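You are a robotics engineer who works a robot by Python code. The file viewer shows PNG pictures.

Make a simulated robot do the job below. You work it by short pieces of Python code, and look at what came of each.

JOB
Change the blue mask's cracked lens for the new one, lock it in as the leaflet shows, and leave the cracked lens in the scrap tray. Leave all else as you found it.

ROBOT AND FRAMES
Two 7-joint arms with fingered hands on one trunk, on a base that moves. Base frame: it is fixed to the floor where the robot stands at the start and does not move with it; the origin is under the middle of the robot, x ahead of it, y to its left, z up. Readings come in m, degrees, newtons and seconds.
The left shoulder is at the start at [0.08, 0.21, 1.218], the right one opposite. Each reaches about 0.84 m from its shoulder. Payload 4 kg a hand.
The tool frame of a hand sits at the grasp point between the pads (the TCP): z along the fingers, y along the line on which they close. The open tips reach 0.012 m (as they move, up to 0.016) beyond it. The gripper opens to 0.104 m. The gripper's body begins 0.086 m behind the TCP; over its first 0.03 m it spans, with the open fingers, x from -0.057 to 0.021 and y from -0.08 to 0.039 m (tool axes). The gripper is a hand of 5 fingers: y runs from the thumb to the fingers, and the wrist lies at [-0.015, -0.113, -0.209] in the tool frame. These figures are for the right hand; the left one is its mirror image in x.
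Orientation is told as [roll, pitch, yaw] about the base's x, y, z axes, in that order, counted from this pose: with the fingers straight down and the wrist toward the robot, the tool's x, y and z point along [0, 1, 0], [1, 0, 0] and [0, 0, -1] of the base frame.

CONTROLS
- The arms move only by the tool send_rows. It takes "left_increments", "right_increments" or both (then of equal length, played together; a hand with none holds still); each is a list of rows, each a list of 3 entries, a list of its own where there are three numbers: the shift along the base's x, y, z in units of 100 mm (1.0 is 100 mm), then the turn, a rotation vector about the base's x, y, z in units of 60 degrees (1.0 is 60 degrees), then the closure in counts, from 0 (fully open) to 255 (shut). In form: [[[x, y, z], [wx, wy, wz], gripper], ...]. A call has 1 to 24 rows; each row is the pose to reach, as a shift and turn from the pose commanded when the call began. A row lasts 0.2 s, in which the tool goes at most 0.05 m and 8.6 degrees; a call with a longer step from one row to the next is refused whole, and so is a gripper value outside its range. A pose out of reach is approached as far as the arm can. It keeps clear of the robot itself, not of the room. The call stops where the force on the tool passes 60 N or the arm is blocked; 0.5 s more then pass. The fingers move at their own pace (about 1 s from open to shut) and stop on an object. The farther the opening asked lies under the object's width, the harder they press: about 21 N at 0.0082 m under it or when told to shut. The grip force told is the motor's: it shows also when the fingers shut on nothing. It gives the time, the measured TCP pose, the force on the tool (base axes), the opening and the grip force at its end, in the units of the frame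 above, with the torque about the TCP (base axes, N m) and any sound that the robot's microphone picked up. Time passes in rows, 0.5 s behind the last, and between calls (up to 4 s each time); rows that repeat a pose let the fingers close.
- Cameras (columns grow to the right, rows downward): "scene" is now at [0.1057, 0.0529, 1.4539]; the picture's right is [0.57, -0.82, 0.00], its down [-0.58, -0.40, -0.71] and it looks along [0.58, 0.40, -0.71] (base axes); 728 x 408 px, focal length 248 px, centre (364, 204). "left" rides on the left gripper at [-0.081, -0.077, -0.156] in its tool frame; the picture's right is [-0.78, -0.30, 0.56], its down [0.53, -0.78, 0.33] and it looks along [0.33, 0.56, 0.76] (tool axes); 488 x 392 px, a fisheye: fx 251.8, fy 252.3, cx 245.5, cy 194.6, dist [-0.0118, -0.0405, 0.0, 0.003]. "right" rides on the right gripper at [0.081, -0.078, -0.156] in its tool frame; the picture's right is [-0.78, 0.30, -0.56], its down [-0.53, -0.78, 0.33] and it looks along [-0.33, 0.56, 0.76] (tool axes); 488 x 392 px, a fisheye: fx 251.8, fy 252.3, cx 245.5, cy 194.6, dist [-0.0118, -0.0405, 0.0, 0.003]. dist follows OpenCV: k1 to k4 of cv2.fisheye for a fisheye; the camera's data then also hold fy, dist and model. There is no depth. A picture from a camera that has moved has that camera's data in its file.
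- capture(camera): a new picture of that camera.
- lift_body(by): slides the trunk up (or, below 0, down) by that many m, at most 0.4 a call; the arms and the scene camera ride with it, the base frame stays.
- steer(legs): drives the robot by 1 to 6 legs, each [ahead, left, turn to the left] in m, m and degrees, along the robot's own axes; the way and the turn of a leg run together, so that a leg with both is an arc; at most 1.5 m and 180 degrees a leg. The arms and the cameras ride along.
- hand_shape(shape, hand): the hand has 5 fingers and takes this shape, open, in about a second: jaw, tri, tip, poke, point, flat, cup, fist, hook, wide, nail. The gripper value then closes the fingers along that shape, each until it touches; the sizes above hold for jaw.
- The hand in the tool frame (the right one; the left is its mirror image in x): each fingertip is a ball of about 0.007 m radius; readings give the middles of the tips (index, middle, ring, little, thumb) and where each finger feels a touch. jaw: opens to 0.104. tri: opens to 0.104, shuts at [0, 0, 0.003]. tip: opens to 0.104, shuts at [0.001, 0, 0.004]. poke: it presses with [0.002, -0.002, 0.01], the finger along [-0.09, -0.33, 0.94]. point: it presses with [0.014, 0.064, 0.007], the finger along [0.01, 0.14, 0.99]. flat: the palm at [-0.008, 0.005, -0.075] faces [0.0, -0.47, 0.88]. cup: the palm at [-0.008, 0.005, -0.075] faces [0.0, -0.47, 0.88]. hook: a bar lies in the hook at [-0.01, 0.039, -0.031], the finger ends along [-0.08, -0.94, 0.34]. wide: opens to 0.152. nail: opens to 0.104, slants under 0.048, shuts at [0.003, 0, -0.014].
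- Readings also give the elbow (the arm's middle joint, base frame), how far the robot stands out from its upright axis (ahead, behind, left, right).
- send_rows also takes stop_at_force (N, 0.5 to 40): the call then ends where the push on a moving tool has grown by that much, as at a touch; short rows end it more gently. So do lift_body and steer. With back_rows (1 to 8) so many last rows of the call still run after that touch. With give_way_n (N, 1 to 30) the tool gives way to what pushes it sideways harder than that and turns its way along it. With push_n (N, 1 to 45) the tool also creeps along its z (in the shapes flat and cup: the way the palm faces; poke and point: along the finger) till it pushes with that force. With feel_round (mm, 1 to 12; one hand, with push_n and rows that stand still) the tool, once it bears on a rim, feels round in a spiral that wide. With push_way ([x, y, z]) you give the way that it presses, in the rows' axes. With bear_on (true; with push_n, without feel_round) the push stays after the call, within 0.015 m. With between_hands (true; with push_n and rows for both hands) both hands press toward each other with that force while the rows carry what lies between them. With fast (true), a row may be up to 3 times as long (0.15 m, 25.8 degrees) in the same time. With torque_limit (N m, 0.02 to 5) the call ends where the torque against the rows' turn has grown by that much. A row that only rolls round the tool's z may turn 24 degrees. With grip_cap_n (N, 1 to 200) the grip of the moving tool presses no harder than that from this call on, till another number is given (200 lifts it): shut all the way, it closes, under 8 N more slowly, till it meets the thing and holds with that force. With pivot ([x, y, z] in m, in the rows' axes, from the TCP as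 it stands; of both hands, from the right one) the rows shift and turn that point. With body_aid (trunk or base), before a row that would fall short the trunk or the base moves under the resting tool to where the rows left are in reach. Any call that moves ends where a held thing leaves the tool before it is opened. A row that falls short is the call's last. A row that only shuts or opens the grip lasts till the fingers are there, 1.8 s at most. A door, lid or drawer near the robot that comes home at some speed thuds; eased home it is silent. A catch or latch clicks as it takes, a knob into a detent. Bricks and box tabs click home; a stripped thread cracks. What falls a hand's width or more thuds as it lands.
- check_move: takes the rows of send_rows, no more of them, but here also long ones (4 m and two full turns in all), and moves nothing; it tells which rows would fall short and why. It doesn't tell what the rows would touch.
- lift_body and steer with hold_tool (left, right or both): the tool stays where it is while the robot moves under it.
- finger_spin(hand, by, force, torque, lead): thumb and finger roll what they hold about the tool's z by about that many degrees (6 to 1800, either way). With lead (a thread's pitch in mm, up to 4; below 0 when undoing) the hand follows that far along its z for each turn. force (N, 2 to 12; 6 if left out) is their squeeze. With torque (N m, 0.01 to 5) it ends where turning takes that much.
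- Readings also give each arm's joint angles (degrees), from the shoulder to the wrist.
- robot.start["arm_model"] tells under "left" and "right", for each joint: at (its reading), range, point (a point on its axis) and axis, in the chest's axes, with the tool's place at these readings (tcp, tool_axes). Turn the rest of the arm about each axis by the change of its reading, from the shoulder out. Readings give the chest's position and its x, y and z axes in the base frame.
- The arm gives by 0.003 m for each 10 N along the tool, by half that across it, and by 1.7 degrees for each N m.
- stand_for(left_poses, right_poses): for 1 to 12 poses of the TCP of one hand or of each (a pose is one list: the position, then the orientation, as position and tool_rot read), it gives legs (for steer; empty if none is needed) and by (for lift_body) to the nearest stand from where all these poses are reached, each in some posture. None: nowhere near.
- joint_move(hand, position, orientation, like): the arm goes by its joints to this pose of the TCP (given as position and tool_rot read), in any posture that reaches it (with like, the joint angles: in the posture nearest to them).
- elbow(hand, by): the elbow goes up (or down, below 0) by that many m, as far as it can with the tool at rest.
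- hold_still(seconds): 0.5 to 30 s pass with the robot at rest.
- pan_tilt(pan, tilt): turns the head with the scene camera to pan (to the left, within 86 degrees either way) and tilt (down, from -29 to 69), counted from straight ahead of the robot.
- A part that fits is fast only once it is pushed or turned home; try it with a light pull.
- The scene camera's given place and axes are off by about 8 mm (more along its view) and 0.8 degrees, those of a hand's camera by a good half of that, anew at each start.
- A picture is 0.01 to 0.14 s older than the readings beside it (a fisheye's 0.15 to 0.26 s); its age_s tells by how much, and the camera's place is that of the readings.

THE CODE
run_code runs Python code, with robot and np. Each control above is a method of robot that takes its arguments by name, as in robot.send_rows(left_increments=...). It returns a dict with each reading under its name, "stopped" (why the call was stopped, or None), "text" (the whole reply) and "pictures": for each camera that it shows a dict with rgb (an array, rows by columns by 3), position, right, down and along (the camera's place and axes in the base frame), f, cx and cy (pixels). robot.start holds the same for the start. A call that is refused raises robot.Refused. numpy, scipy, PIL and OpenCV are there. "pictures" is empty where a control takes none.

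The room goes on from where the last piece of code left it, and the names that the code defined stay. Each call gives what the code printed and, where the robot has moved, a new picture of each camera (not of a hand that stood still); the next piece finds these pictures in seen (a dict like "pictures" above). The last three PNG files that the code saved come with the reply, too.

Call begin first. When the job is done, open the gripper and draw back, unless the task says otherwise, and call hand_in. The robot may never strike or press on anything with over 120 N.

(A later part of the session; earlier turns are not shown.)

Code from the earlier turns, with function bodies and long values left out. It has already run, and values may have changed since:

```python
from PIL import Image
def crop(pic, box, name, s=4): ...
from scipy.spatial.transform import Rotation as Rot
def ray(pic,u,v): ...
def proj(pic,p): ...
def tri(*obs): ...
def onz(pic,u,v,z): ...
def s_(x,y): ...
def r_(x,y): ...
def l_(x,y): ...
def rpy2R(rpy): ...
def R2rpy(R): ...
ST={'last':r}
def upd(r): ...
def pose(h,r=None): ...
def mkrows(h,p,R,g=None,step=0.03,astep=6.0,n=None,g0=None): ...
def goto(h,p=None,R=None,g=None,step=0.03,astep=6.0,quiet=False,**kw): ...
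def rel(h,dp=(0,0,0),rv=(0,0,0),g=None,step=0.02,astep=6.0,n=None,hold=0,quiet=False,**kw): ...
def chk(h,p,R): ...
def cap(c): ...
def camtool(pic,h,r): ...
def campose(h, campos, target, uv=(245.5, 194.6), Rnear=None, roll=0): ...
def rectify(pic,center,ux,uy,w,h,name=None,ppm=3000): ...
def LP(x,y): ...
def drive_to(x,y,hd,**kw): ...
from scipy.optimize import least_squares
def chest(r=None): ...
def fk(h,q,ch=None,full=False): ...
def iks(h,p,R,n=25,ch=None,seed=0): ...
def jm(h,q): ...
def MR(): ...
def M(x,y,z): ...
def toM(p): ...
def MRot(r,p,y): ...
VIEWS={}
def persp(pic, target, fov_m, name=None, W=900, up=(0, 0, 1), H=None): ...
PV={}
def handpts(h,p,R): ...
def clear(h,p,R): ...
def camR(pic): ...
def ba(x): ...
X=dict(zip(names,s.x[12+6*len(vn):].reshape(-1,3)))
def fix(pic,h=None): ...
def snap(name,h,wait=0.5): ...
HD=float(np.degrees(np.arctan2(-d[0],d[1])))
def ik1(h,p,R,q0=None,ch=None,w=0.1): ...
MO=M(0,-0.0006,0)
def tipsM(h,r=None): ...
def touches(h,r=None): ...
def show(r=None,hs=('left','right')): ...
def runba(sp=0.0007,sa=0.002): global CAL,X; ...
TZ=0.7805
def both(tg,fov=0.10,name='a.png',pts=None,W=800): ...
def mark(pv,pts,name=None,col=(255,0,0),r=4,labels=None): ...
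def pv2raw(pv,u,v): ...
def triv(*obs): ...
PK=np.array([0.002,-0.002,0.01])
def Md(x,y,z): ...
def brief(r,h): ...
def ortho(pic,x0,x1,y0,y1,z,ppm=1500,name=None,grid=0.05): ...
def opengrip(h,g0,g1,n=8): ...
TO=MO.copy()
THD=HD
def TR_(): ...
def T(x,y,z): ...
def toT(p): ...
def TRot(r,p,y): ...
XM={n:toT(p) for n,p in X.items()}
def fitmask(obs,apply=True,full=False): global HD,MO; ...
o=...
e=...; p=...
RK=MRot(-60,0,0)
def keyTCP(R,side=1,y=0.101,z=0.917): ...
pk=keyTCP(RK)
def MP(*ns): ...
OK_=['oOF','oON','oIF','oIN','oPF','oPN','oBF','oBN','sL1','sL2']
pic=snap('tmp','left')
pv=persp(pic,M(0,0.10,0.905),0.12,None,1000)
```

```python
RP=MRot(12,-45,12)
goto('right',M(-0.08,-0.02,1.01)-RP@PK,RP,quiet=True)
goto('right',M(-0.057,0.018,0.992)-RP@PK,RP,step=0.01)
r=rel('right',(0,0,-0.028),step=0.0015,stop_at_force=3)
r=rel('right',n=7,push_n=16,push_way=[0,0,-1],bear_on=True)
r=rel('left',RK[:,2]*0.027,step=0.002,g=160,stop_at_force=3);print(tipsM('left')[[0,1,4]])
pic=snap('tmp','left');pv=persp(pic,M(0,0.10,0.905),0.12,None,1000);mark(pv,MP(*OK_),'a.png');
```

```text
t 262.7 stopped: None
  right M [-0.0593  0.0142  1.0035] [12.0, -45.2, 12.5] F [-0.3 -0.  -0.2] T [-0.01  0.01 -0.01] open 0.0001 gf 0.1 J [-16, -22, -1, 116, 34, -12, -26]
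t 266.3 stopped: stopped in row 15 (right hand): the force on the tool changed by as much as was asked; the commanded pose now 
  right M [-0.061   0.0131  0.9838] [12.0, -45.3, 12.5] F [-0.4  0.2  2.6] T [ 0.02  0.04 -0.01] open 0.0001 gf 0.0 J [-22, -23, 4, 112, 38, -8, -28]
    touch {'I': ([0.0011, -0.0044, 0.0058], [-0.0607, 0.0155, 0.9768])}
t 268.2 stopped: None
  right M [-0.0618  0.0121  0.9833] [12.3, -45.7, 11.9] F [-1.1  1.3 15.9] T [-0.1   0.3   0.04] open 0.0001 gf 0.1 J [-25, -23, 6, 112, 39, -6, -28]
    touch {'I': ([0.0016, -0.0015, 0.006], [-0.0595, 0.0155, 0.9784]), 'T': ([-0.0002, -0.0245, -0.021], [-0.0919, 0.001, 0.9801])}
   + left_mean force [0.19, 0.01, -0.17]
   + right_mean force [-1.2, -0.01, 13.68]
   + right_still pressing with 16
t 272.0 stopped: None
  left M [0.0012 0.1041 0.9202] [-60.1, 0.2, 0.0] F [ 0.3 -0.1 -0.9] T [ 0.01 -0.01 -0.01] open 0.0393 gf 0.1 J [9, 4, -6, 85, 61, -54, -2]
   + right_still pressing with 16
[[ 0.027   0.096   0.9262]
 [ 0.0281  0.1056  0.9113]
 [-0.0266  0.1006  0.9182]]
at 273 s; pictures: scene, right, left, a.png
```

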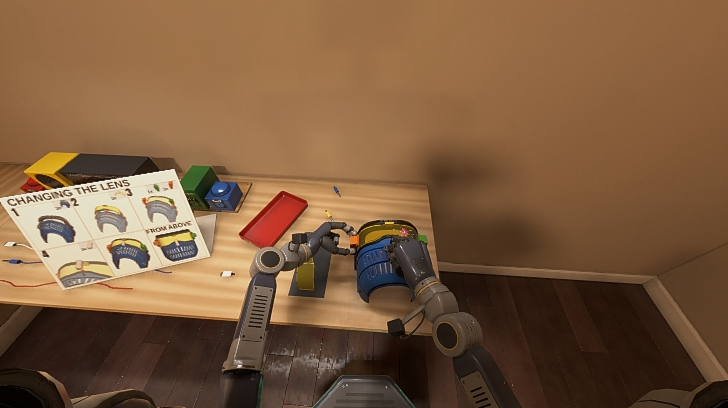

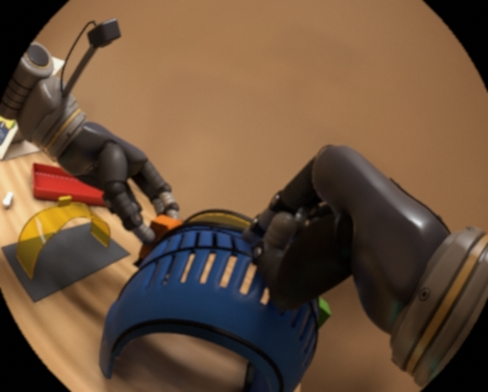

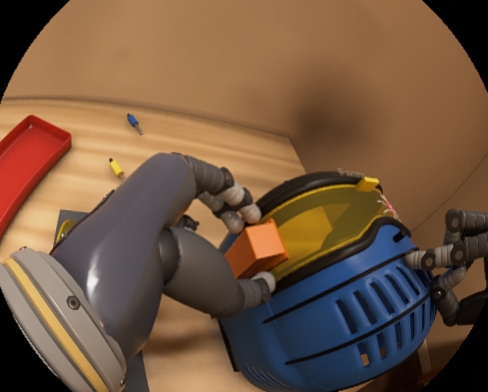

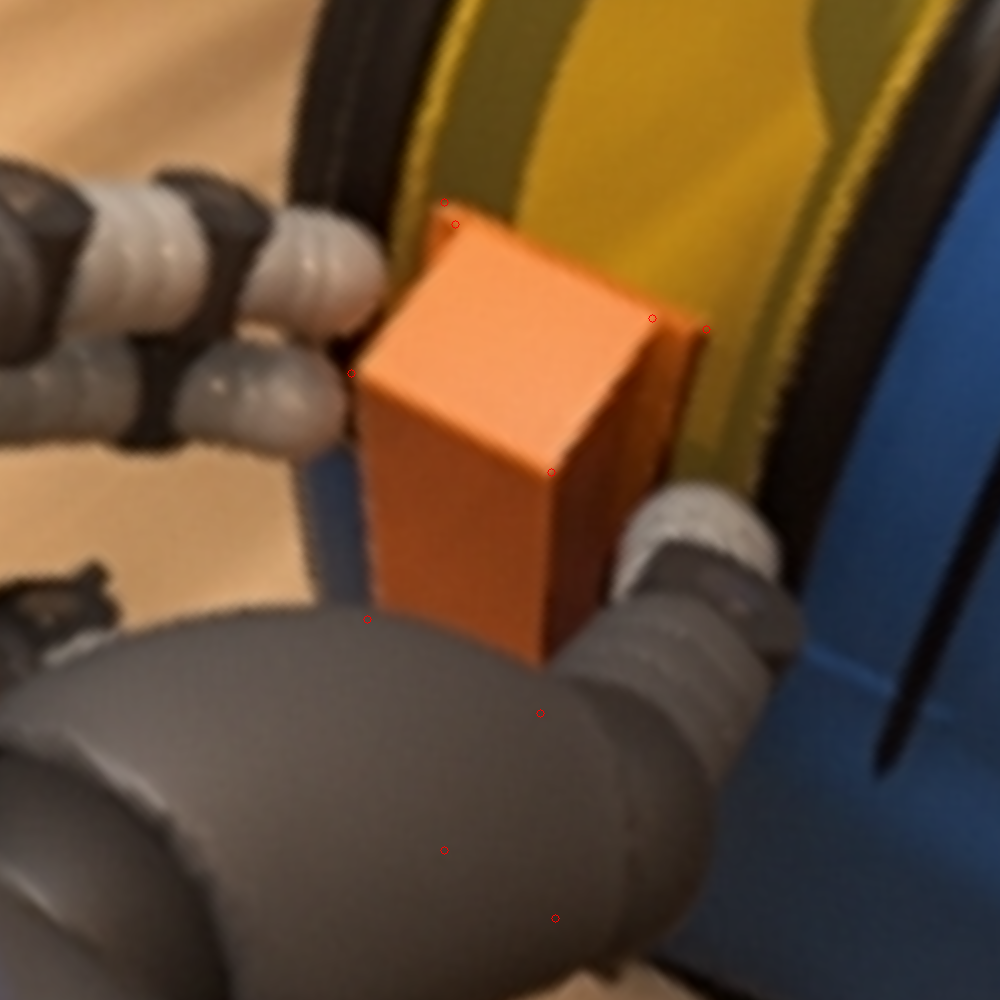

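```python
r=rel('left',Md(-0.0005,0,-0.001),quiet=True)
r=rel('left',g=255,hold=2,grip_cap_n=16);print(tipsM('left')[[0,1,4]])
pic=snap('ok0','left');pv=persp(pic,M(0,0.10,0.905),0.12,None,800);a=mark(pv,MP(*OK_));PV['ok0']=pv
for i in range(10):
    r=rel('left',(0,0,0.0012),hold=3,quiet=True);f=brief(r,'left')
    if f[2]<-12 or r['stopped'] or 'heard' in r: break
print(touches('left'))
pic=snap('tmp','left');pv=persp(pic,M(0,0.10,0.905),0.12,None,800);b=mark(pv,MP(*OK_))
Image.fromarray(np.hstack([a,b])).save('a.png')
```

```text
t 275.3 stopped: None
  left M [0.0012 0.1051 0.9193] [-60.2, 0.0, 0.3] F [1.  2.8 1.1] T [-0.04 -0.06  0.14] open 0.0208 gf 15.9 J [9, 4, -6, 85, 62, -53, -2]
    touch {'I': ([-0.0107, 0.0155, 0.0102], [0.0168, 0.091, 0.9235]), 'M': ([0.0082, 0.0122, 0.0042], [0.0134, 0.1056, 0.9101]), 'T': ([-0.0003, -0.0141, 0.0034], [-0.0129, 0.1019, 0.9179])}
   + left_mean force [0.27, 0.84, 0.2]
   + right_mean force [-0.68, 0.58, 14.89]
   + right_still pressing with 16
[[ 0.0164  0.0975  0.9254]
 [ 0.0188  0.1058  0.9103]
 [-0.0171  0.1025  0.9177]]
M [0.0012 0.1047 0.9198] F [ 0.4  1.4 -3.7] T [-0.03  0.01  0.21] open 0.0207 gf 15.4 | other [-0.0608  0.0133  0.9833] [-0.4  1.1 17. ]  
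M [0.0012 0.1043 0.9185] F [ 0.9 -0.1 -6.2] T [ 0.03 -0.02  0.16] open 0.0206 gf 16.3 | other [-0.0614  0.0124  0.9832] [-1.5  1.5 17.6]  
M [0.002  0.1047 0.9216] F [ 1.4 -1.4 -8.4] T [0.05 0.02 0.16] open 0.0204 gf 15.5 | other [-0.0618  0.0122  0.9836] [-3.2  1.9 17.5]  
M [0.     0.1046 0.9212] F [ 2.4 -1.3 -9. ] T [ 0.01 -0.02  0.17] open 0.0202 gf 16.2 | other [-0.0605  0.0115  0.9829] [-4.   1.4 16.3]  
M [0.0007 0.1043 0.9225] F [ 2.2 -0.9 -9.9] T [ 0.02 -0.06  0.14] open 0.0198 gf 16.2 | other [-0.0606  0.0112  0.9831] [-3.9  0.4 16.5]  
M [0.0008 0.1041 0.9229] F [  2.   -1.4 -10.3] T [-0.02 -0.02  0.17] open 0.0198 gf 16.0 | other [-0.0617  0.0114  0.9851] [-4.4  0.4 16.1]  
M [0.0008 0.1026 0.9242] F [  2.3  -1.2 -11.5] T [0.04 0.01 0.15] open 0.0197 gf 16.0 | other [-0.0614  0.0099  0.9852] [-5.3 -0.3 17.2]  
M [0.0008 0.1055 0.9298] F [ 0.5 -0.5  0.8] T [-0.02 -0.06  0.08] open 0.0182 gf 15.7 | other [-0.0616  0.0112  0.9815] [-2.8 -1.3 14. ] {'heard': 'pop'} 
{'I': ([-0.0124, 0.0151, 0.0107], [0.0159, 0.0901, 0.9352]), 'M': ([0.0095, 0.0132, 0.006], [0.014, 0.1051, 0.9186]), 'T': ([0.0017, -0.016, 0.0042], [-0.0152, 0.1027, 0.9262])}
at 284 s; pictures: scene, left, a.png
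```

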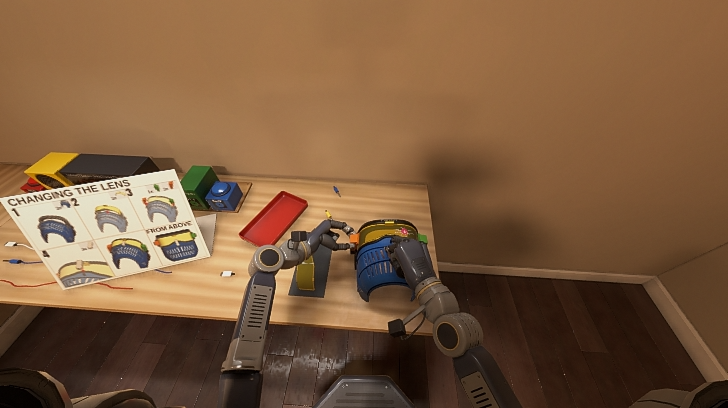

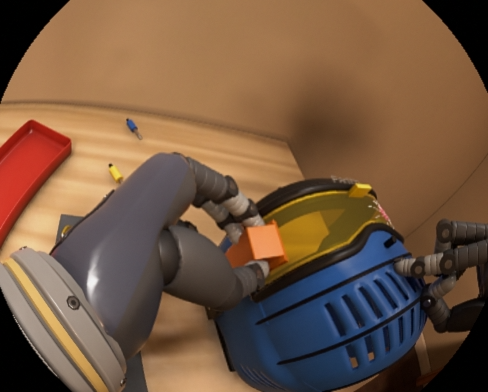

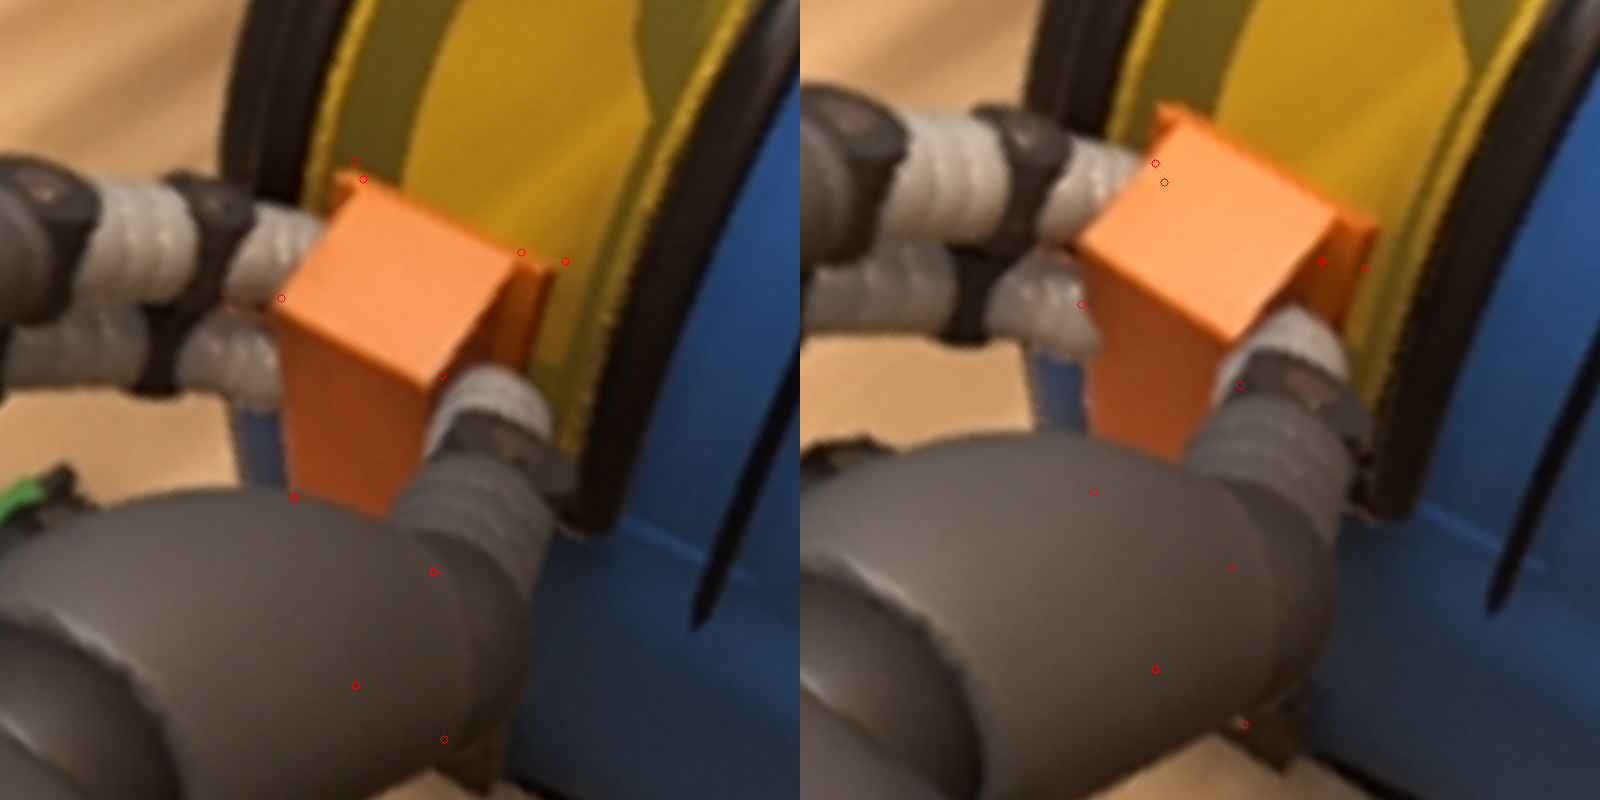

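```python
r=rel('left',n=2,grip_cap_n=8,quiet=True)
for i in range(5):
    r=rel('left',(0,0,0.005),step=0.0025,hold=2,quiet=True);f=brief(r,'left')
    if np.linalg.norm(f)>3 or r['stopped']: break
print(touches('left'))
both(M(0,0.10,0.91),0.14)
```

```text
M [0.0008 0.104  0.9343] F [ 1.3  0.  -0.4] T [ 0.03 -0.04 -0.02] open 0.0178 gf 7.8 | other [-0.0616  0.011   0.9813] [-4.1 -1.5 15.8]  
M [-0.      0.1045  0.9373] F [-0.2  0.1 -0.2] T [ 0.05 -0.01  0.  ] open 0.018 gf 7.7 | other [-0.0616  0.011   0.9813] [-3.8 -1.4 15.4]  
M [-0.0004  0.1055  0.9422] F [ 0.1 -0.1 -0.2] T [-0.03 -0.    0.  ] open 0.018 gf 8.1 | other [-0.0618  0.0111  0.9815] [-4.1 -0.7 15.9]  
M [-0.0007  0.104   0.9477] F [-0.3  0.2 -0.1] T [-0.03  0.02  0.01] open 0.0182 gf 8.0 | other [-0.0618  0.0111  0.9815] [-4.  -1.  16.3]  
M [-0.0003  0.1052  0.9539] F [-0.1 -0.  -0. ] T [0.01 0.02 0.01] open 0.0183 gf 7.6 | other [-0.0614  0.0109  0.9814] [-2.9 -1.7 15.4]  
{'I': ([-0.0098, 0.013, 0.01], [0.0127, 0.0917, 0.9574]), 'M': ([0.0091, 0.0127, 0.0039], [0.0124, 0.1064, 0.944]), 'T': ([0.0007, -0.0142, 0.0028], [-0.0145, 0.1031, 0.9519])}
at 292 s; pictures: scene, left, a.png
```

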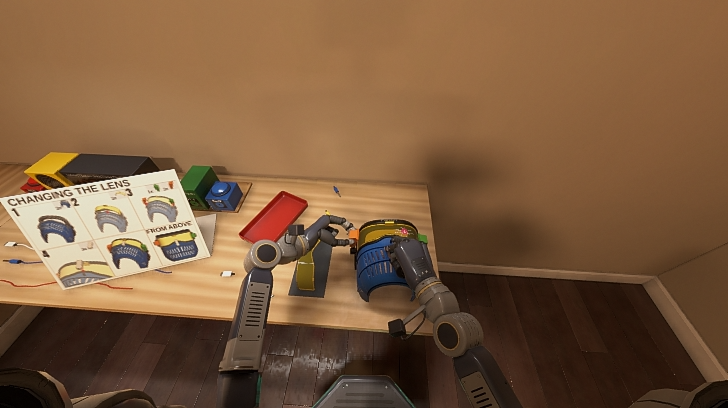

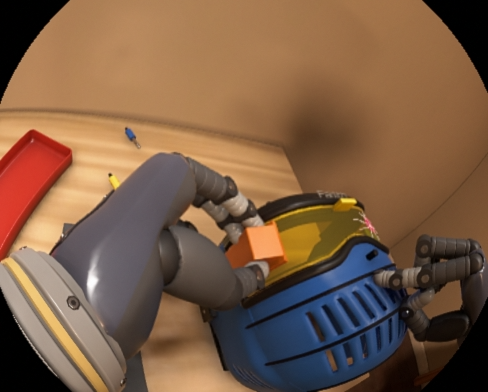

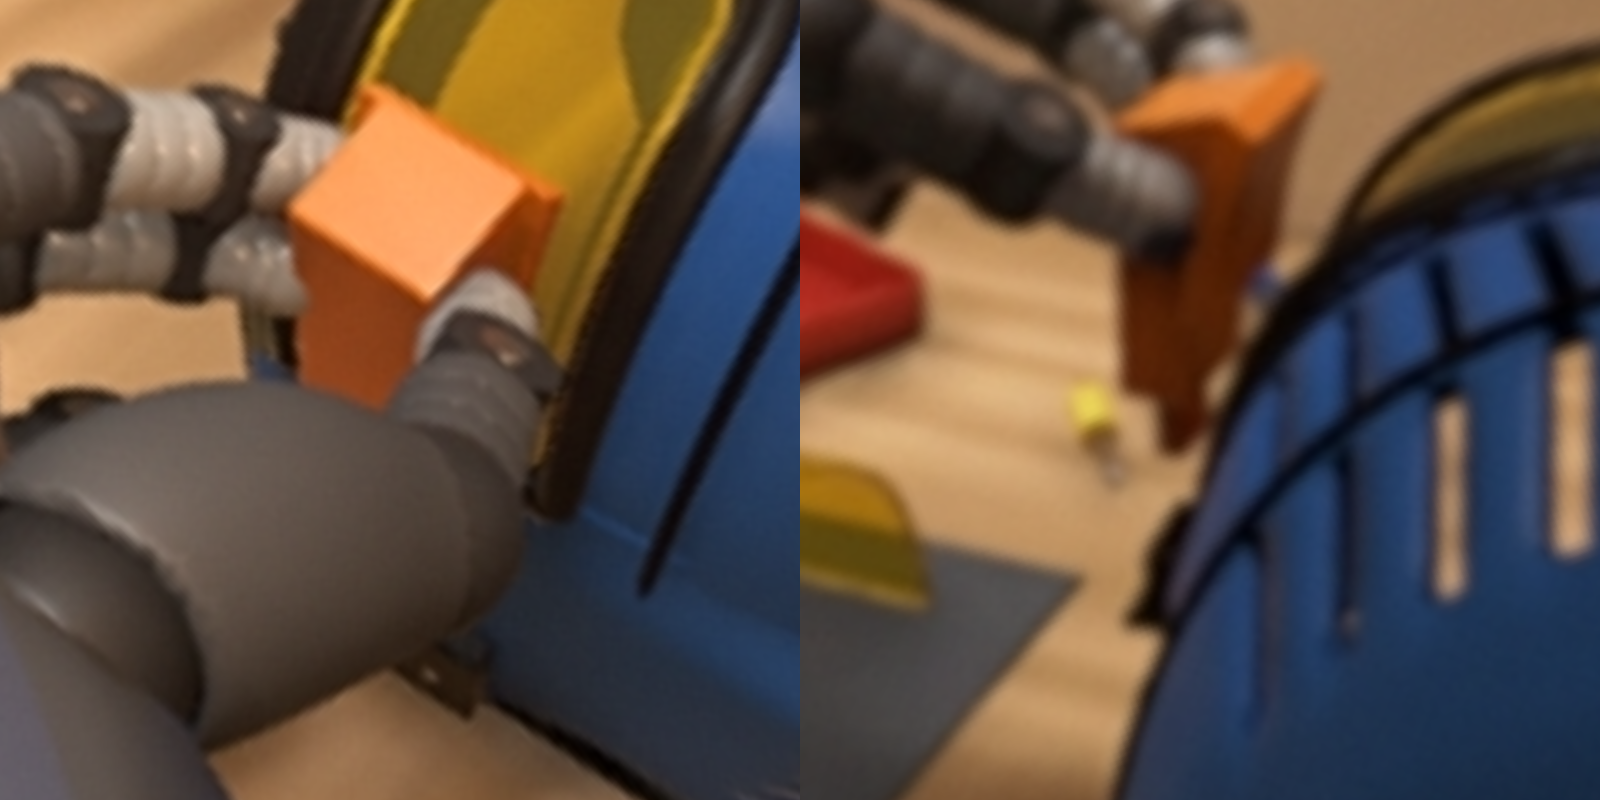

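```python
r=rel('right',(0,0,0.022),step=0.003,quiet=True)
goto('right',M(-0.08,-0.02,1.03),MRot(5,-45,12),quiet=True)
goto('left',M(-0.03,0.15,1.03),RK,step=0.015)
pic=snap('ok1r','right');tg=pose('left')[0]+[0,0,-0.012]
PV['ok1r']=persp(pic,tg,0.12,'a.png',900)
pic=snap('ok1l','left',0);PV['ok1l']=persp(pic,tg,0.12,'b.png',900)
PV['so1']=persp(pic,M(0,0.1,0.88),0.12,'c.png',900)
```

```text
t 297.0 stopped: None
  left M [-0.0296  0.1492  1.0311] [-60.0, 0.2, 0.0] F [-0.3  0.2 -1.3] T [0.   0.01 0.  ] open 0.0188 gf 7.9 J [14, 4, -2, 107, 56, -74, 14]
    touch {'I': ([-0.0115, 0.0155, 0.0099], [-0.014, 0.1349, 1.0361]), 'M': ([0.0095, 0.0118, 0.0045], [-0.0178, 0.1501, 1.0206]), 'T': ([-0.0007, -0.0153, 0.0043], [-0.0449, 0.1451, 1.0296])}
at 297 s; pictures: scene, right, left, a.png, b.png, c.png
```

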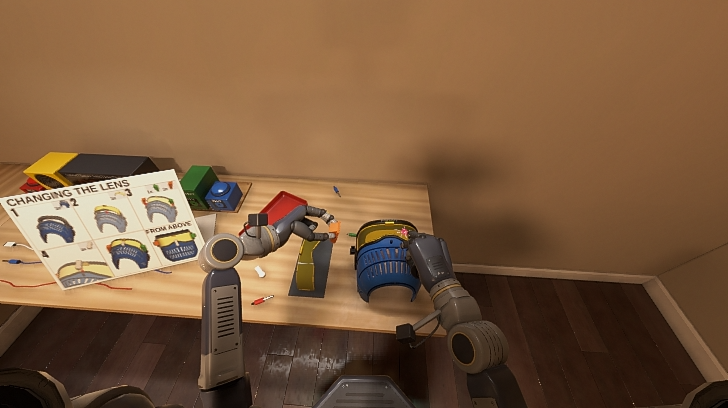

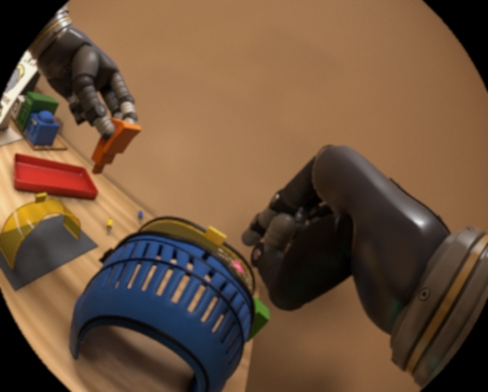

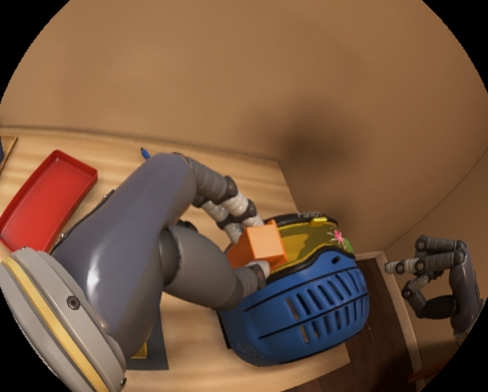

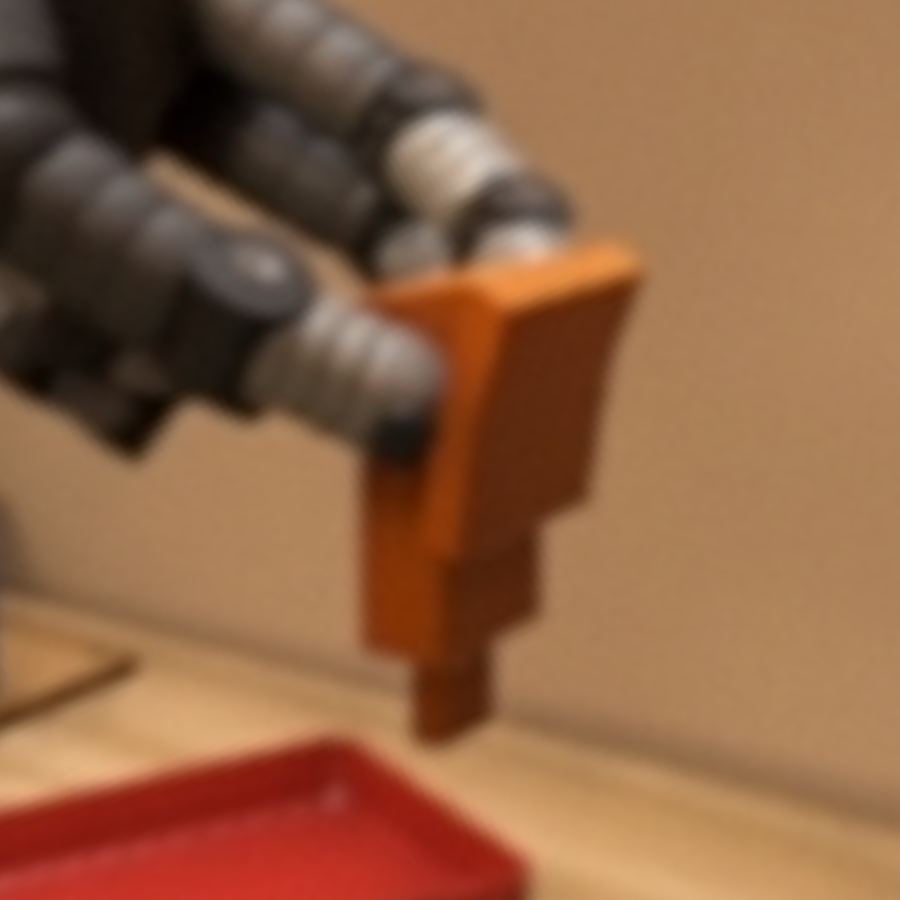

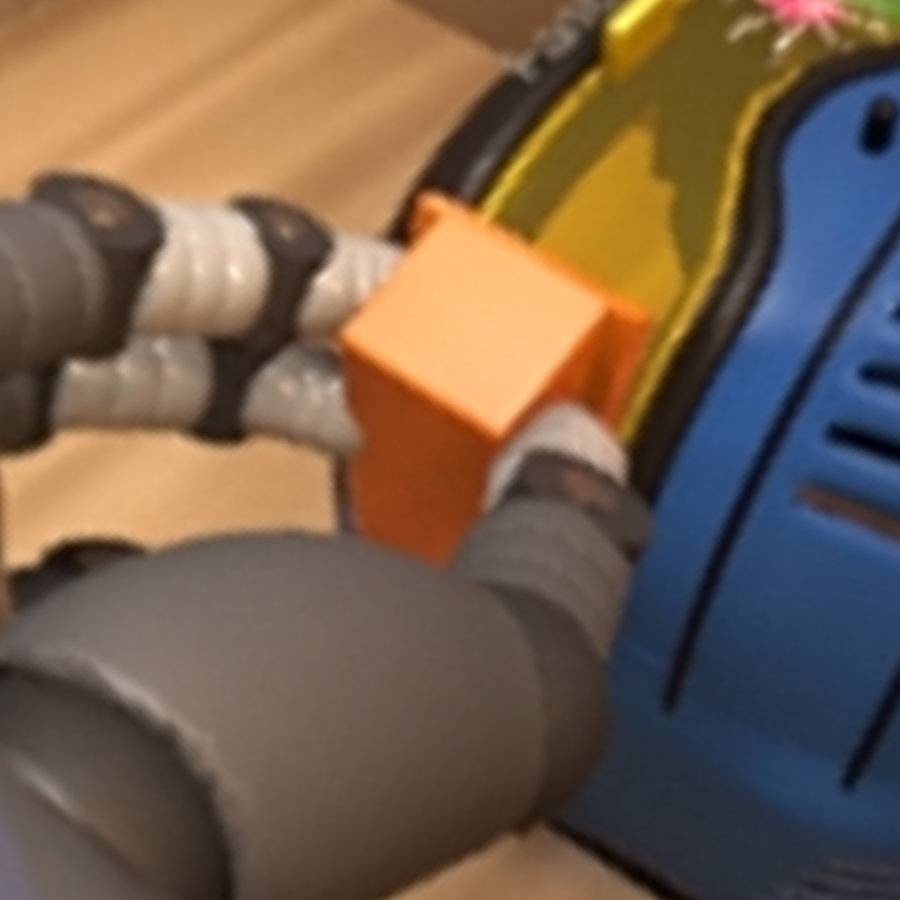

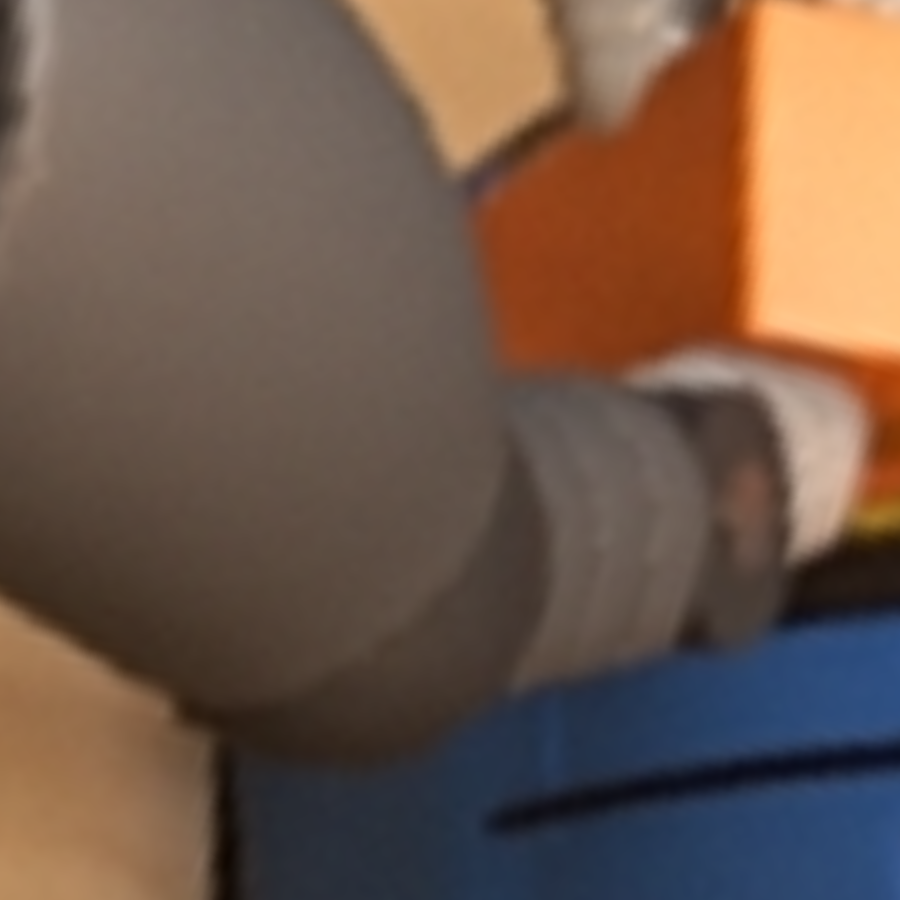

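```python
goto('right',M(-0.08,-0.08,1.06),MRot(0,-55,12),quiet=True)
pc=snap('tmp','right')['position'];print(toM(pc))
goto('left',M(-0.10,0.06,1.09),RK,step=0.015,quiet=True)
goto('left',M(-0.11,0.05,1.09),MRot(-60,0,12),step=0.015)
pic=snap('ok2r','right');tg=pose('left')[0]+[0,0,-0.012]
PV['ok2r']=persp(pic,tg,0.12,'a.png',900);VIEWS['ok2r']['lp']=pose('left')
goto('left',M(-0.13,0.08,1.09),MRot(-60,0,-45),step=0.015)
pic=snap('ok3r','right');tg=pose('left')[0]+[0,0,-0.012]
PV['ok3r']=persp(pic,tg,0.12,'b.png',900);VIEWS['ok3r']['lp']=pose('left')
VIEWS['ok1r']['lp']=(VIEWS['ok1l']['tp'],VIEWS['ok1l']['tR'])
```

```text
[-0.2624 -0.0315  1.0795]
t 302.5 stopped: None
  left M [-0.112   0.0523  1.0902] [-59.9, 0.1, 11.7] F [-0.5 -0.5 -1.6] T [-0.01  0.02  0.  ] open 0.0182 gf 7.8 J [-1, -12, -20, 133, 13, -58, 54]
    touch {'I': ([-0.0117, 0.0151, 0.0111], [-0.0941, 0.0402, 1.0947]), 'M': ([0.0087, 0.0111, 0.0036], [-0.1014, 0.0558, 1.0808]), 'T': ([-0.0001, -0.0136, 0.0035], [-0.1247, 0.0465, 1.0886])}
t 305.5 stopped: None
  left M [-0.1301  0.0788  1.0896] [-59.9, -0.1, -44.9] F [ 0.1  0.1 -0.6] T [-0.   -0.01 -0.01] open 0.0188 gf 7.9 J [8, 21, -6, 100, 73, -104, 8]
    touch {'I': ([-0.0104, 0.0142, 0.0106], [-0.1302, 0.0586, 1.0933]), 'M': ([0.009, 0.0135, 0.0039], [-0.1198, 0.0701, 1.0799]), 'T': ([0.001, -0.0141, 0.0027], [-0.1414, 0.0875, 1.0874])}
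at 306 s; pictures: scene, right, left, a.png, b.png
```

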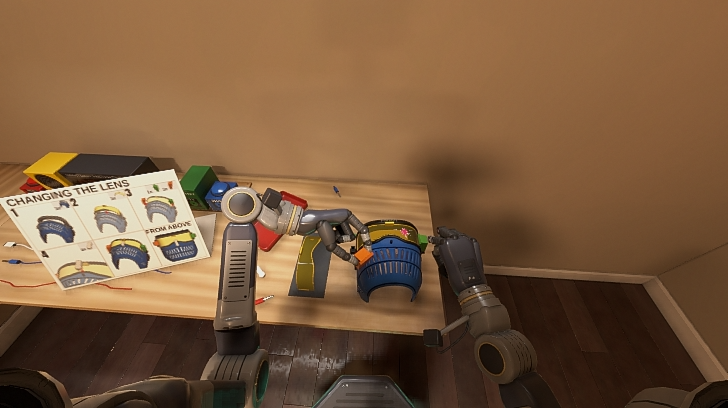

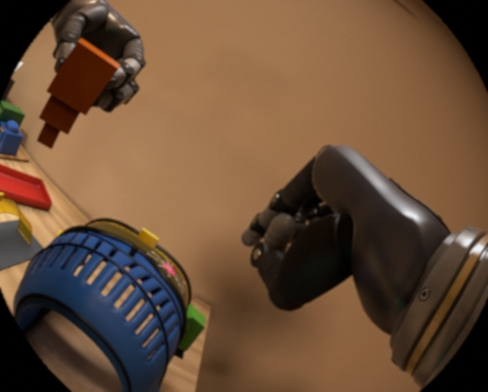

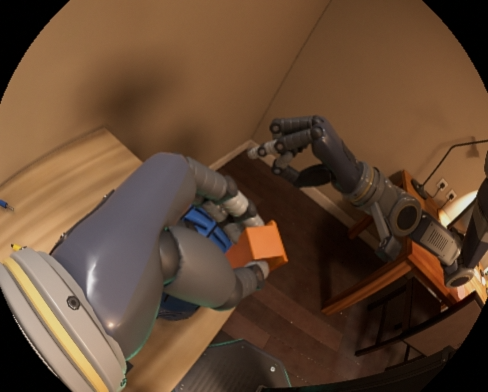

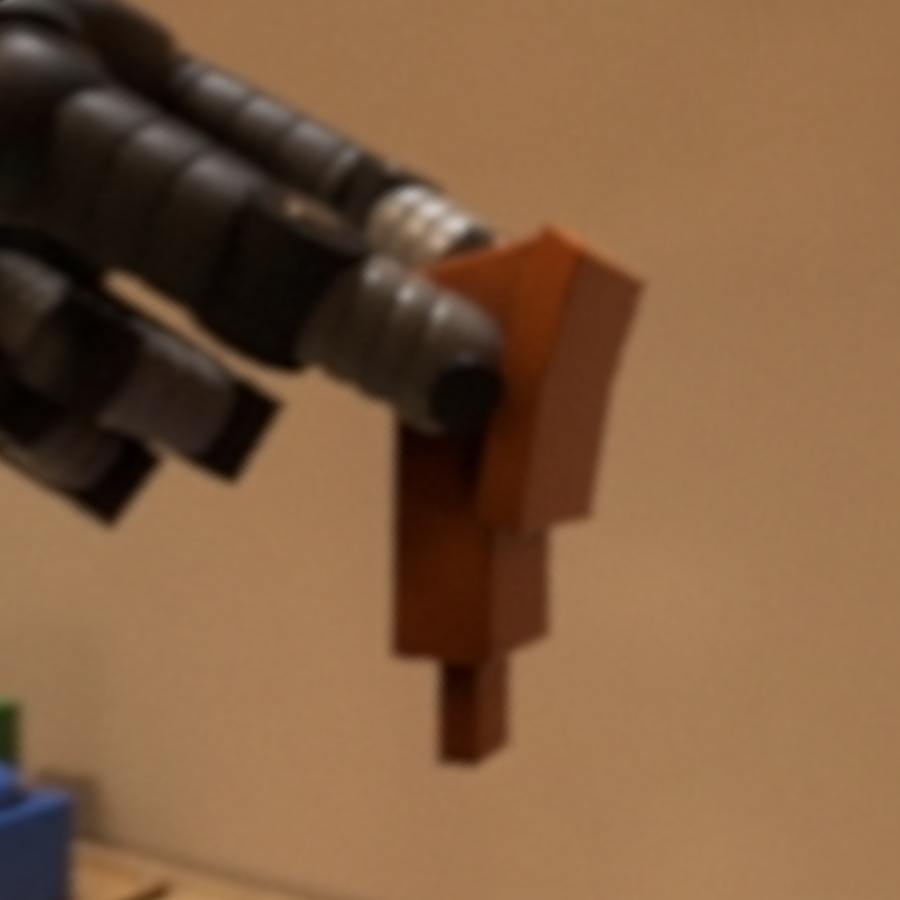

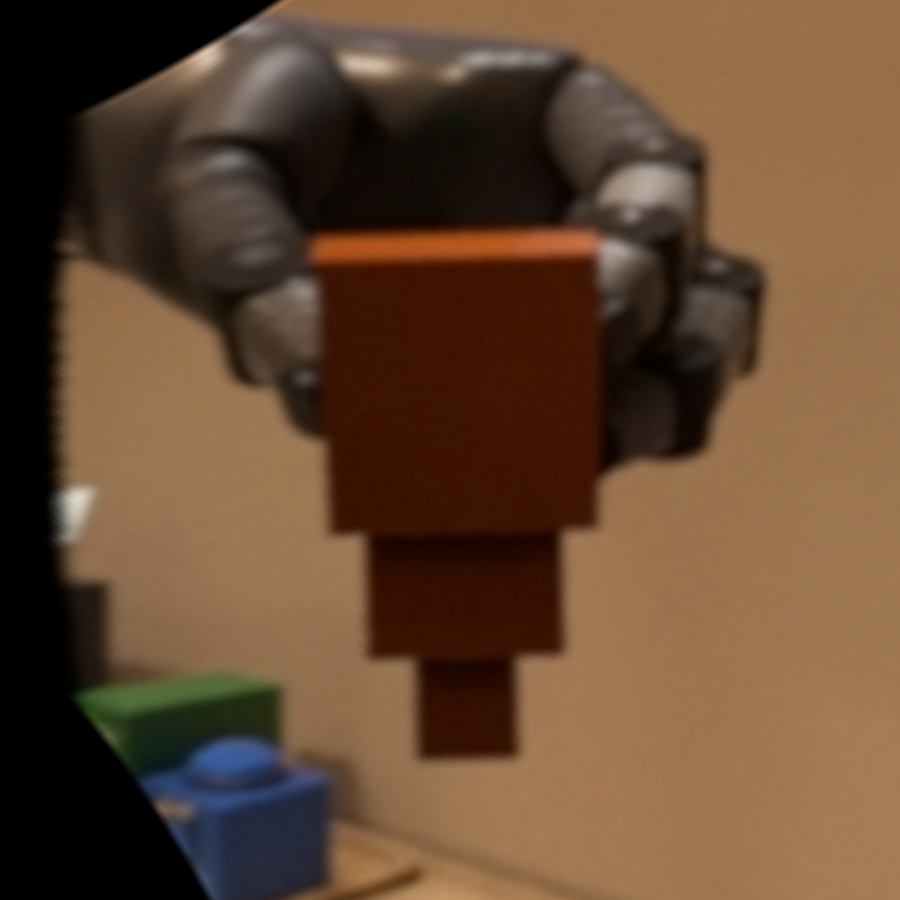

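```python
def intool(pv,lp):
    p,R=lp;o=dict(pv);o.update(position=R.T@(pv['position']-p),right=R.T@pv['right'],down=R.T@pv['down'],along=R.T@pv['along']);return o
KO={'ok1r':dict(ptN=(503,318),ptF=(642,273),pbN=(463,556),pbF=(590,500),biN=(441,659),biF=(540,615),BN=(365,645),tiN=(437,742),tiF=(492,716),toN=(415,738),rgN=(478,280),rgF=(610,240)),
'ok2r':dict(ptN=(580,250),ptF=(645,284),rgN=(547,227),pbN=(522,529),pbF=(592,516),biN=(492,657),biF=(549,634),BN=(394,655),tiN=(475,765),tiF=(508,745),toN=(440,764),ON=(425,270)),
'ok3r':dict(ptN=(312,266),ptF=(600,258),rgN=(312,236),rgF=(596,229),pbN=(330,533),pbF=(598,526),biN=(369,659),biF=(564,652),tiN=(419,758),tiF=(519,756)),
'ok1l':dict(OF=(342,336),ON=(496,436),rgN=(645,318),rgF=(424,193))}
VIEWS['ok1l']['lp']=(VIEWS['ok1l']['tp'],VIEWS['ok1l']['tR'])
TV={v:intool(PV[v],VIEWS[v]['lp']) for v in KO}
KT={}
RKm=MR().T@MRot(-60,0,0)
for n in sorted({k for o in KO.values() for k in o}):
    obs=[(TV[v],*KO[v][n]) for v in KO if n in KO[v]]
    if len(obs)>1:
        p,e=tri(*obs);KT[n]=p;print(n,((RKm@p)*1000).round(1),e)
```

```text
BN [-15.4   3.1 -36.2] [0.0011, 0.0011]
ON [-10.6   3.3   8.4] [0.0039, 0.0039]
biF [ 13.4  -8.9 -37.8] [0.0018, 0.0016, 0.0005]
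biN [-11.2  -7.3 -37.5] [0.002, 0.0016, 0.001]
pbF [ 16.7 -14.5 -21.2] [0.0016, 0.0014, 0.0004]
pbN [-16.  -12.7 -21.2] [0.0015, 0.0012, 0.0007]
ptF [ 15.3 -22.1  11.1] [0.0016, 0.0014, 0.0005]
ptN [-18.4 -19.8  10.6] [0.0016, 0.0017, 0.0009]
rgF [ 15.7 -15.5  15. ] [0.0003, 0.0008, 0.001]
rgN [-18.2 -15.4  14. ] [0.0013, 0.002, 0.0003, 0.0016]
tiF [  8.3  -4.2 -52.3] [0.0019, 0.0018, 0.0005]
tiN [ -4.7  -3.1 -52.2] [0.0021, 0.0019, 0.0004]
toN [-10.1  -1.3 -50.4] [0.0012, 0.0012]
at 306 s; pictures: none, as the robot has not moved
```

```python
KN=['O','B','rg','pt','pb','bi','ti','to']
K0=dict(O=[0.0129,0.110,0.9295],B=[0.013,0.1113,0.8833],rg=[0.017,0.088,0.935],pt=[0.017,0.082,0.931],pb=[0.0165,0.090,0.899],bi=[0.013,0.098,0.8833],ti=[0.0065,0.100,0.869],to=[0.0065,0.105,0.869])
KO2={v:dict(o) for v,o in KO.items()};del KO2['ok2r']['ON']
def kpt(K,n,side=1):
    q=np.array(K[n[:-1]],float);return q*np.array([1 if n[-1]=='F' else -1,side,1])
KC=np.array([0,0.104,0.92])
seat={'L2':dict(rgF=(349,600),rgN=(472,698)),'L5':dict(rgF=(398,441),rgN=(513,530),pbN=(478,655)),'L4':dict(rgF=(455,690),rgN=(616,709))}
vs=list(KO2)
def fkey(x):
    K=dict(zip(KN,x[:24].reshape(8,3)));t=x[24:27];R=RKm.T@Rot.from_rotvec(x[27:30]).as_matrix();dv=x[30:].reshape(-1,3)
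    res=[(K['O']-K0['O'])/0.0003,(K['B']-K0['B'])/0.0003,[(K['bi'][2]-K['B'][2])/0.0002,(K['ti'][2]-K['to'][2])/0.0002,(K['ti'][0]-K['to'][0])/0.0002,(K['bi'][0]-K['B'][0])/0.0002,(K['rg'][0]-K['pt'][0])/0.0002,(K['pb'][0]-K['pt'][0])/0.0002],
         (K['rg']-[0.0171,0.0865,0.9335])/0.001,(dv/np.array([[0.002]]*3+[[0.0003]])).ravel()]
    for i,v in enumerate(vs):
        for n,uv in KO2[v].items():
            c,d=ray(TV[v],*uv);q=t+R@(kpt(K,n)-KC)-c-dv[i];res.append((q-d*(q@d))/0.0004)
    return np.concatenate(res)
s=least_squares(fkey,np.r_[np.array([K0[n] for n in KN]).ravel(),np.zeros(6+3*len(vs))],loss='soft_l1',x_scale=0.001)
KM=dict(zip(KN,s.x[:24].reshape(8,3)))
for n in KN: print(n,(KM[n]*1000).round(1))
print('in hand shift',(RKm@s.x[24:27]*1000).round(1),'rot',np.degrees(s.x[27:30]).round(1),'rms',np.sqrt(np.mean(s.fun**2)));print((s.x[30:]*1000).round(1))
INH=(s.x[24:27].copy(),RKm.T@Rot.from_rotvec(s.x[27:30]).as_matrix())
d=KM['pt']-KM['pb'];print('plate tilt',np.degrees(np.arctan2(-d[1],d[2])))
```

```text
O [ 12.5 110.  929.5]
B [ 12.4 111.3 883.2]
rg [ 16.8  88.1 934.8]
pt [ 16.8  84.2 930.8]
pb [ 16.5  92.4 899. ]
bi [ 12.4  98.4 883. ]
ti [  6.4 103.5 868.4]
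to [  6.4 108.  868.4]
in hand shift [ 0.1 -0.1 -2. ] rot [-2.1 -1.2 -4. ] rms 0.7098701058340934
[ 0.7 -1.1  1.4  2.6  0.4 -2.   1.5 -0.8 -0.5 -0.1  0.   0. ]
plate tilt 14.623683526901358
at 306 s; pictures: none, as the robot has not moved
```

```python
goto('right',M(-0.08,-0.16,1.05),MRot(0,-45,15),quiet=True)
Rk=TR_()@Rot.from_euler('x',75.4,degrees=True).as_matrix()
Rt=Rk@INH[1].T
def keyworld(p,R,inh,side=1): return {n+s:p+R@(inh[0]+inh[1]@(kpt(KM,n+s,side)-KC*[1,side,1])) for n in KN for s in 'NF'}
kw=keyworld(np.zeros(3),Rt,INH);low=min(v[2] for v in kw.values());print(R2rpy(Rt),low)
tips=np.array(ST['last']['left_fingertips'])@Rt.T;print(tips.round(4))
goto('left',T(-0.13,0.30,1.05),TRot(-35,0,-15),step=0.02,astep=5,quiet=True)
goto('left',T(-0.135,0.46,0.93),Rt,step=0.02,astep=5)
goto('left',T(-0.135,0.46,TZ-low+0.015),Rt,step=0.012)
r=rel('left',(0,0,-0.025),step=0.0012,stop_at_force=2.5)
pic=snap('tmp','left');persp(pic,T(-0.135,0.465,TZ+0.01),0.14,'a.png',900);
```

```text
[17.38399395 -3.62064873 13.8004163 ] -0.016976391935788204
[[ 0.0165 -0.0025 -0.0051]
 [ 0.0123  0.0126  0.0006]
 [-0.0093  0.0026  0.0691]
 [-0.0139  0.0113  0.0781]
 [-0.016  -0.0023 -0.0025]]
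t 312.8 stopped: None
  left M [-0.0951  0.4689  0.9296] [17.1, -3.3, -3.1] F [-0.2  0.7  0.9] T [-0.05 -0.03 -0.04] open 0.0179 gf 7.7 J [49, -3, -10, 114, 14, -70, -46]
    touch {'I': ([-0.0114, 0.0148, 0.0095], [-0.0801, 0.46, 0.918]), 'M': ([0.0087, 0.0115, 0.0048], [-0.083, 0.478, 0.9282]), 'T': ([-0.0007, -0.0139, 0.003], [-0.1088, 0.4699, 0.9257])}
t 315.2 stopped: None
  left M [-0.094   0.4664  0.8121] [17.6, -4.1, -2.8] F [-0.8  0.2 -0.2] T [0.01 0.01 0.01] open 0.0182 gf 7.9 J [48, -9, -8, 96, 19, -46, -55]
    touch {'I': ([-0.0111, 0.0147, 0.0085], [-0.0789, 0.4576, 0.8017]), 'M': ([0.0093, 0.0136, 0.0038], [-0.0799, 0.4757, 0.8123]), 'T': ([0.0, -0.0137, 0.0031], [-0.1074, 0.468, 0.8082])}
t 318.5 stopped: stopped in row 14 (left hand): the force on the tool changed by as much as was asked; the commanded pose now l
  left M [-0.0945  0.4647  0.7978] [17.6, -4.1, -2.8] F [-0.4  0.4  1.2] T [-0.01 -0.03  0.01] open 0.0182 gf 7.9 J [48, -9, -8, 93, 20, -44, -56]
    touch {'I': ([-0.0107, 0.0147, 0.0111], [-0.0792, 0.4571, 0.7851]), 'M': ([0.0092, 0.013, 0.0034], [-0.081, 0.4738, 0.7983]), 'T': ([0.0, -0.0133, 0.0035], [-0.1075, 0.4664, 0.7935])}
at 319 s; pictures: scene, right, left, a.png
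```

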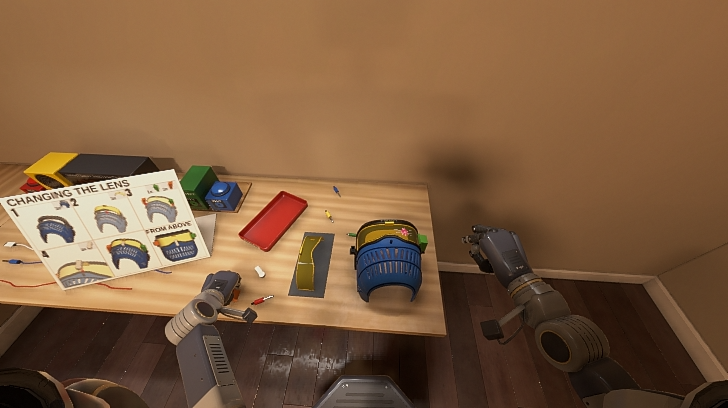

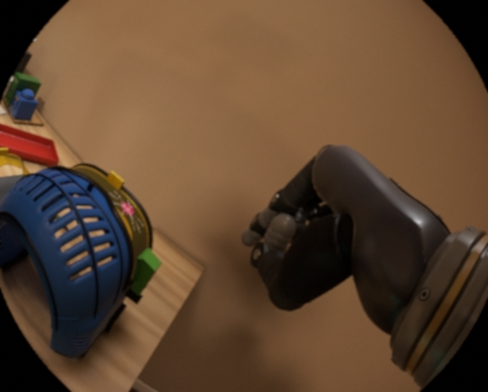

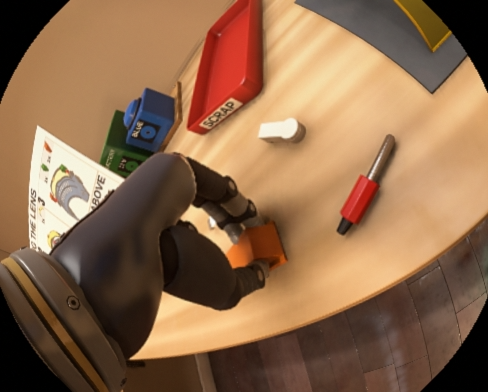

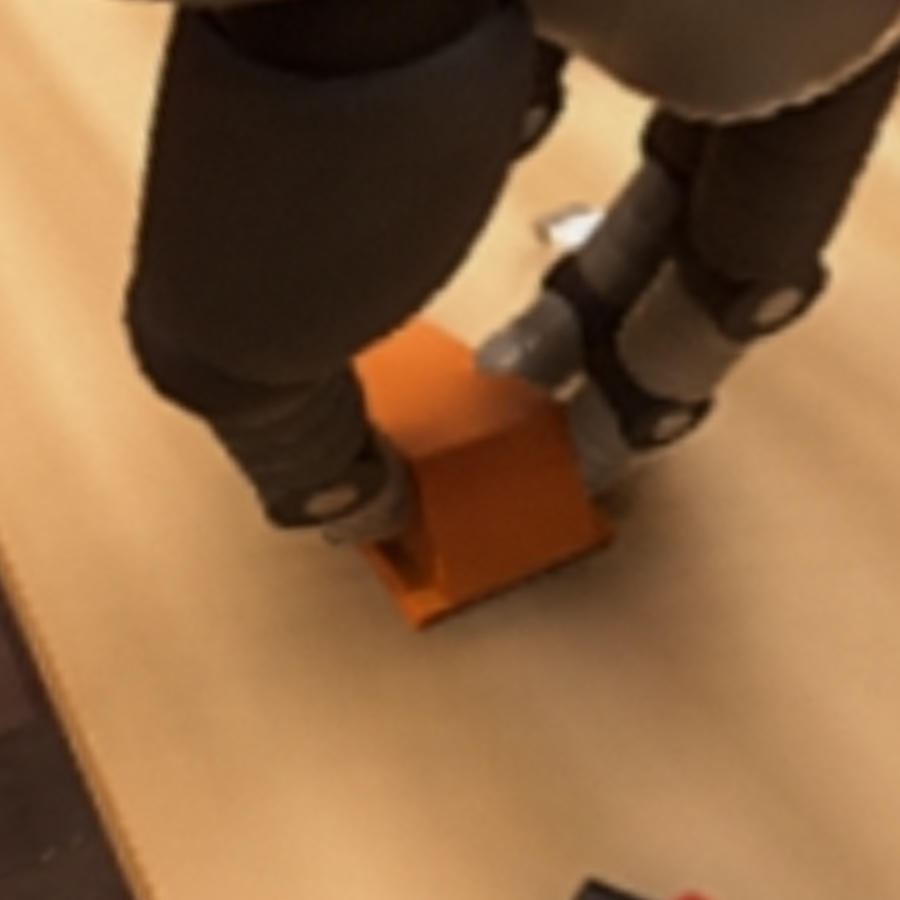

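```python
OK_PUT=pose('left')
r=opengrip('left',215,135);
r=rel('left',(0,0,0.04),step=0.006)
pic=snap('k3','left');PV['k3']=persp(pic,T(-0.135,0.465,TZ+0.01),0.14,'a.png',900);
goto('left',T(-0.10,0.42,0.97),TRot(0,0,-20),quiet=True)
goto('left',M(0.05,0.19,0.98),MRot(-5,0,-60));snap('m3','left')
PV['m3']=persp(VIEWS['m3'],M(-0.02,0.03,0.90),0.28,'b.png',1100)
PV['so3']=persp(VIEWS['m3'],M(0,0.1,0.88),0.08,'c.png',900)
```

```text
t 324.4 stopped: None
  left M [-0.0948  0.4666  0.8385] [17.6, -4.1, -2.8] F [-0.5  0.4 -0.1] T [ 0.02  0.02 -0.01] open 0.0469 gf 0.0 J [47, -9, -8, 101, 17, -51, -52]
t 328.7 stopped: None
  left M [0.0491 0.1908 0.98  ] [-5.0, -0.1, -60.3] F [-0.2 -0.4 -0.4] T [ 0.04 -0.03  0.01] open 0.0473 gf 0.0 J [17, 39, -20, 76, 46, -92, -45]
at 329 s; pictures: scene, left, a.png, b.png, c.png
```

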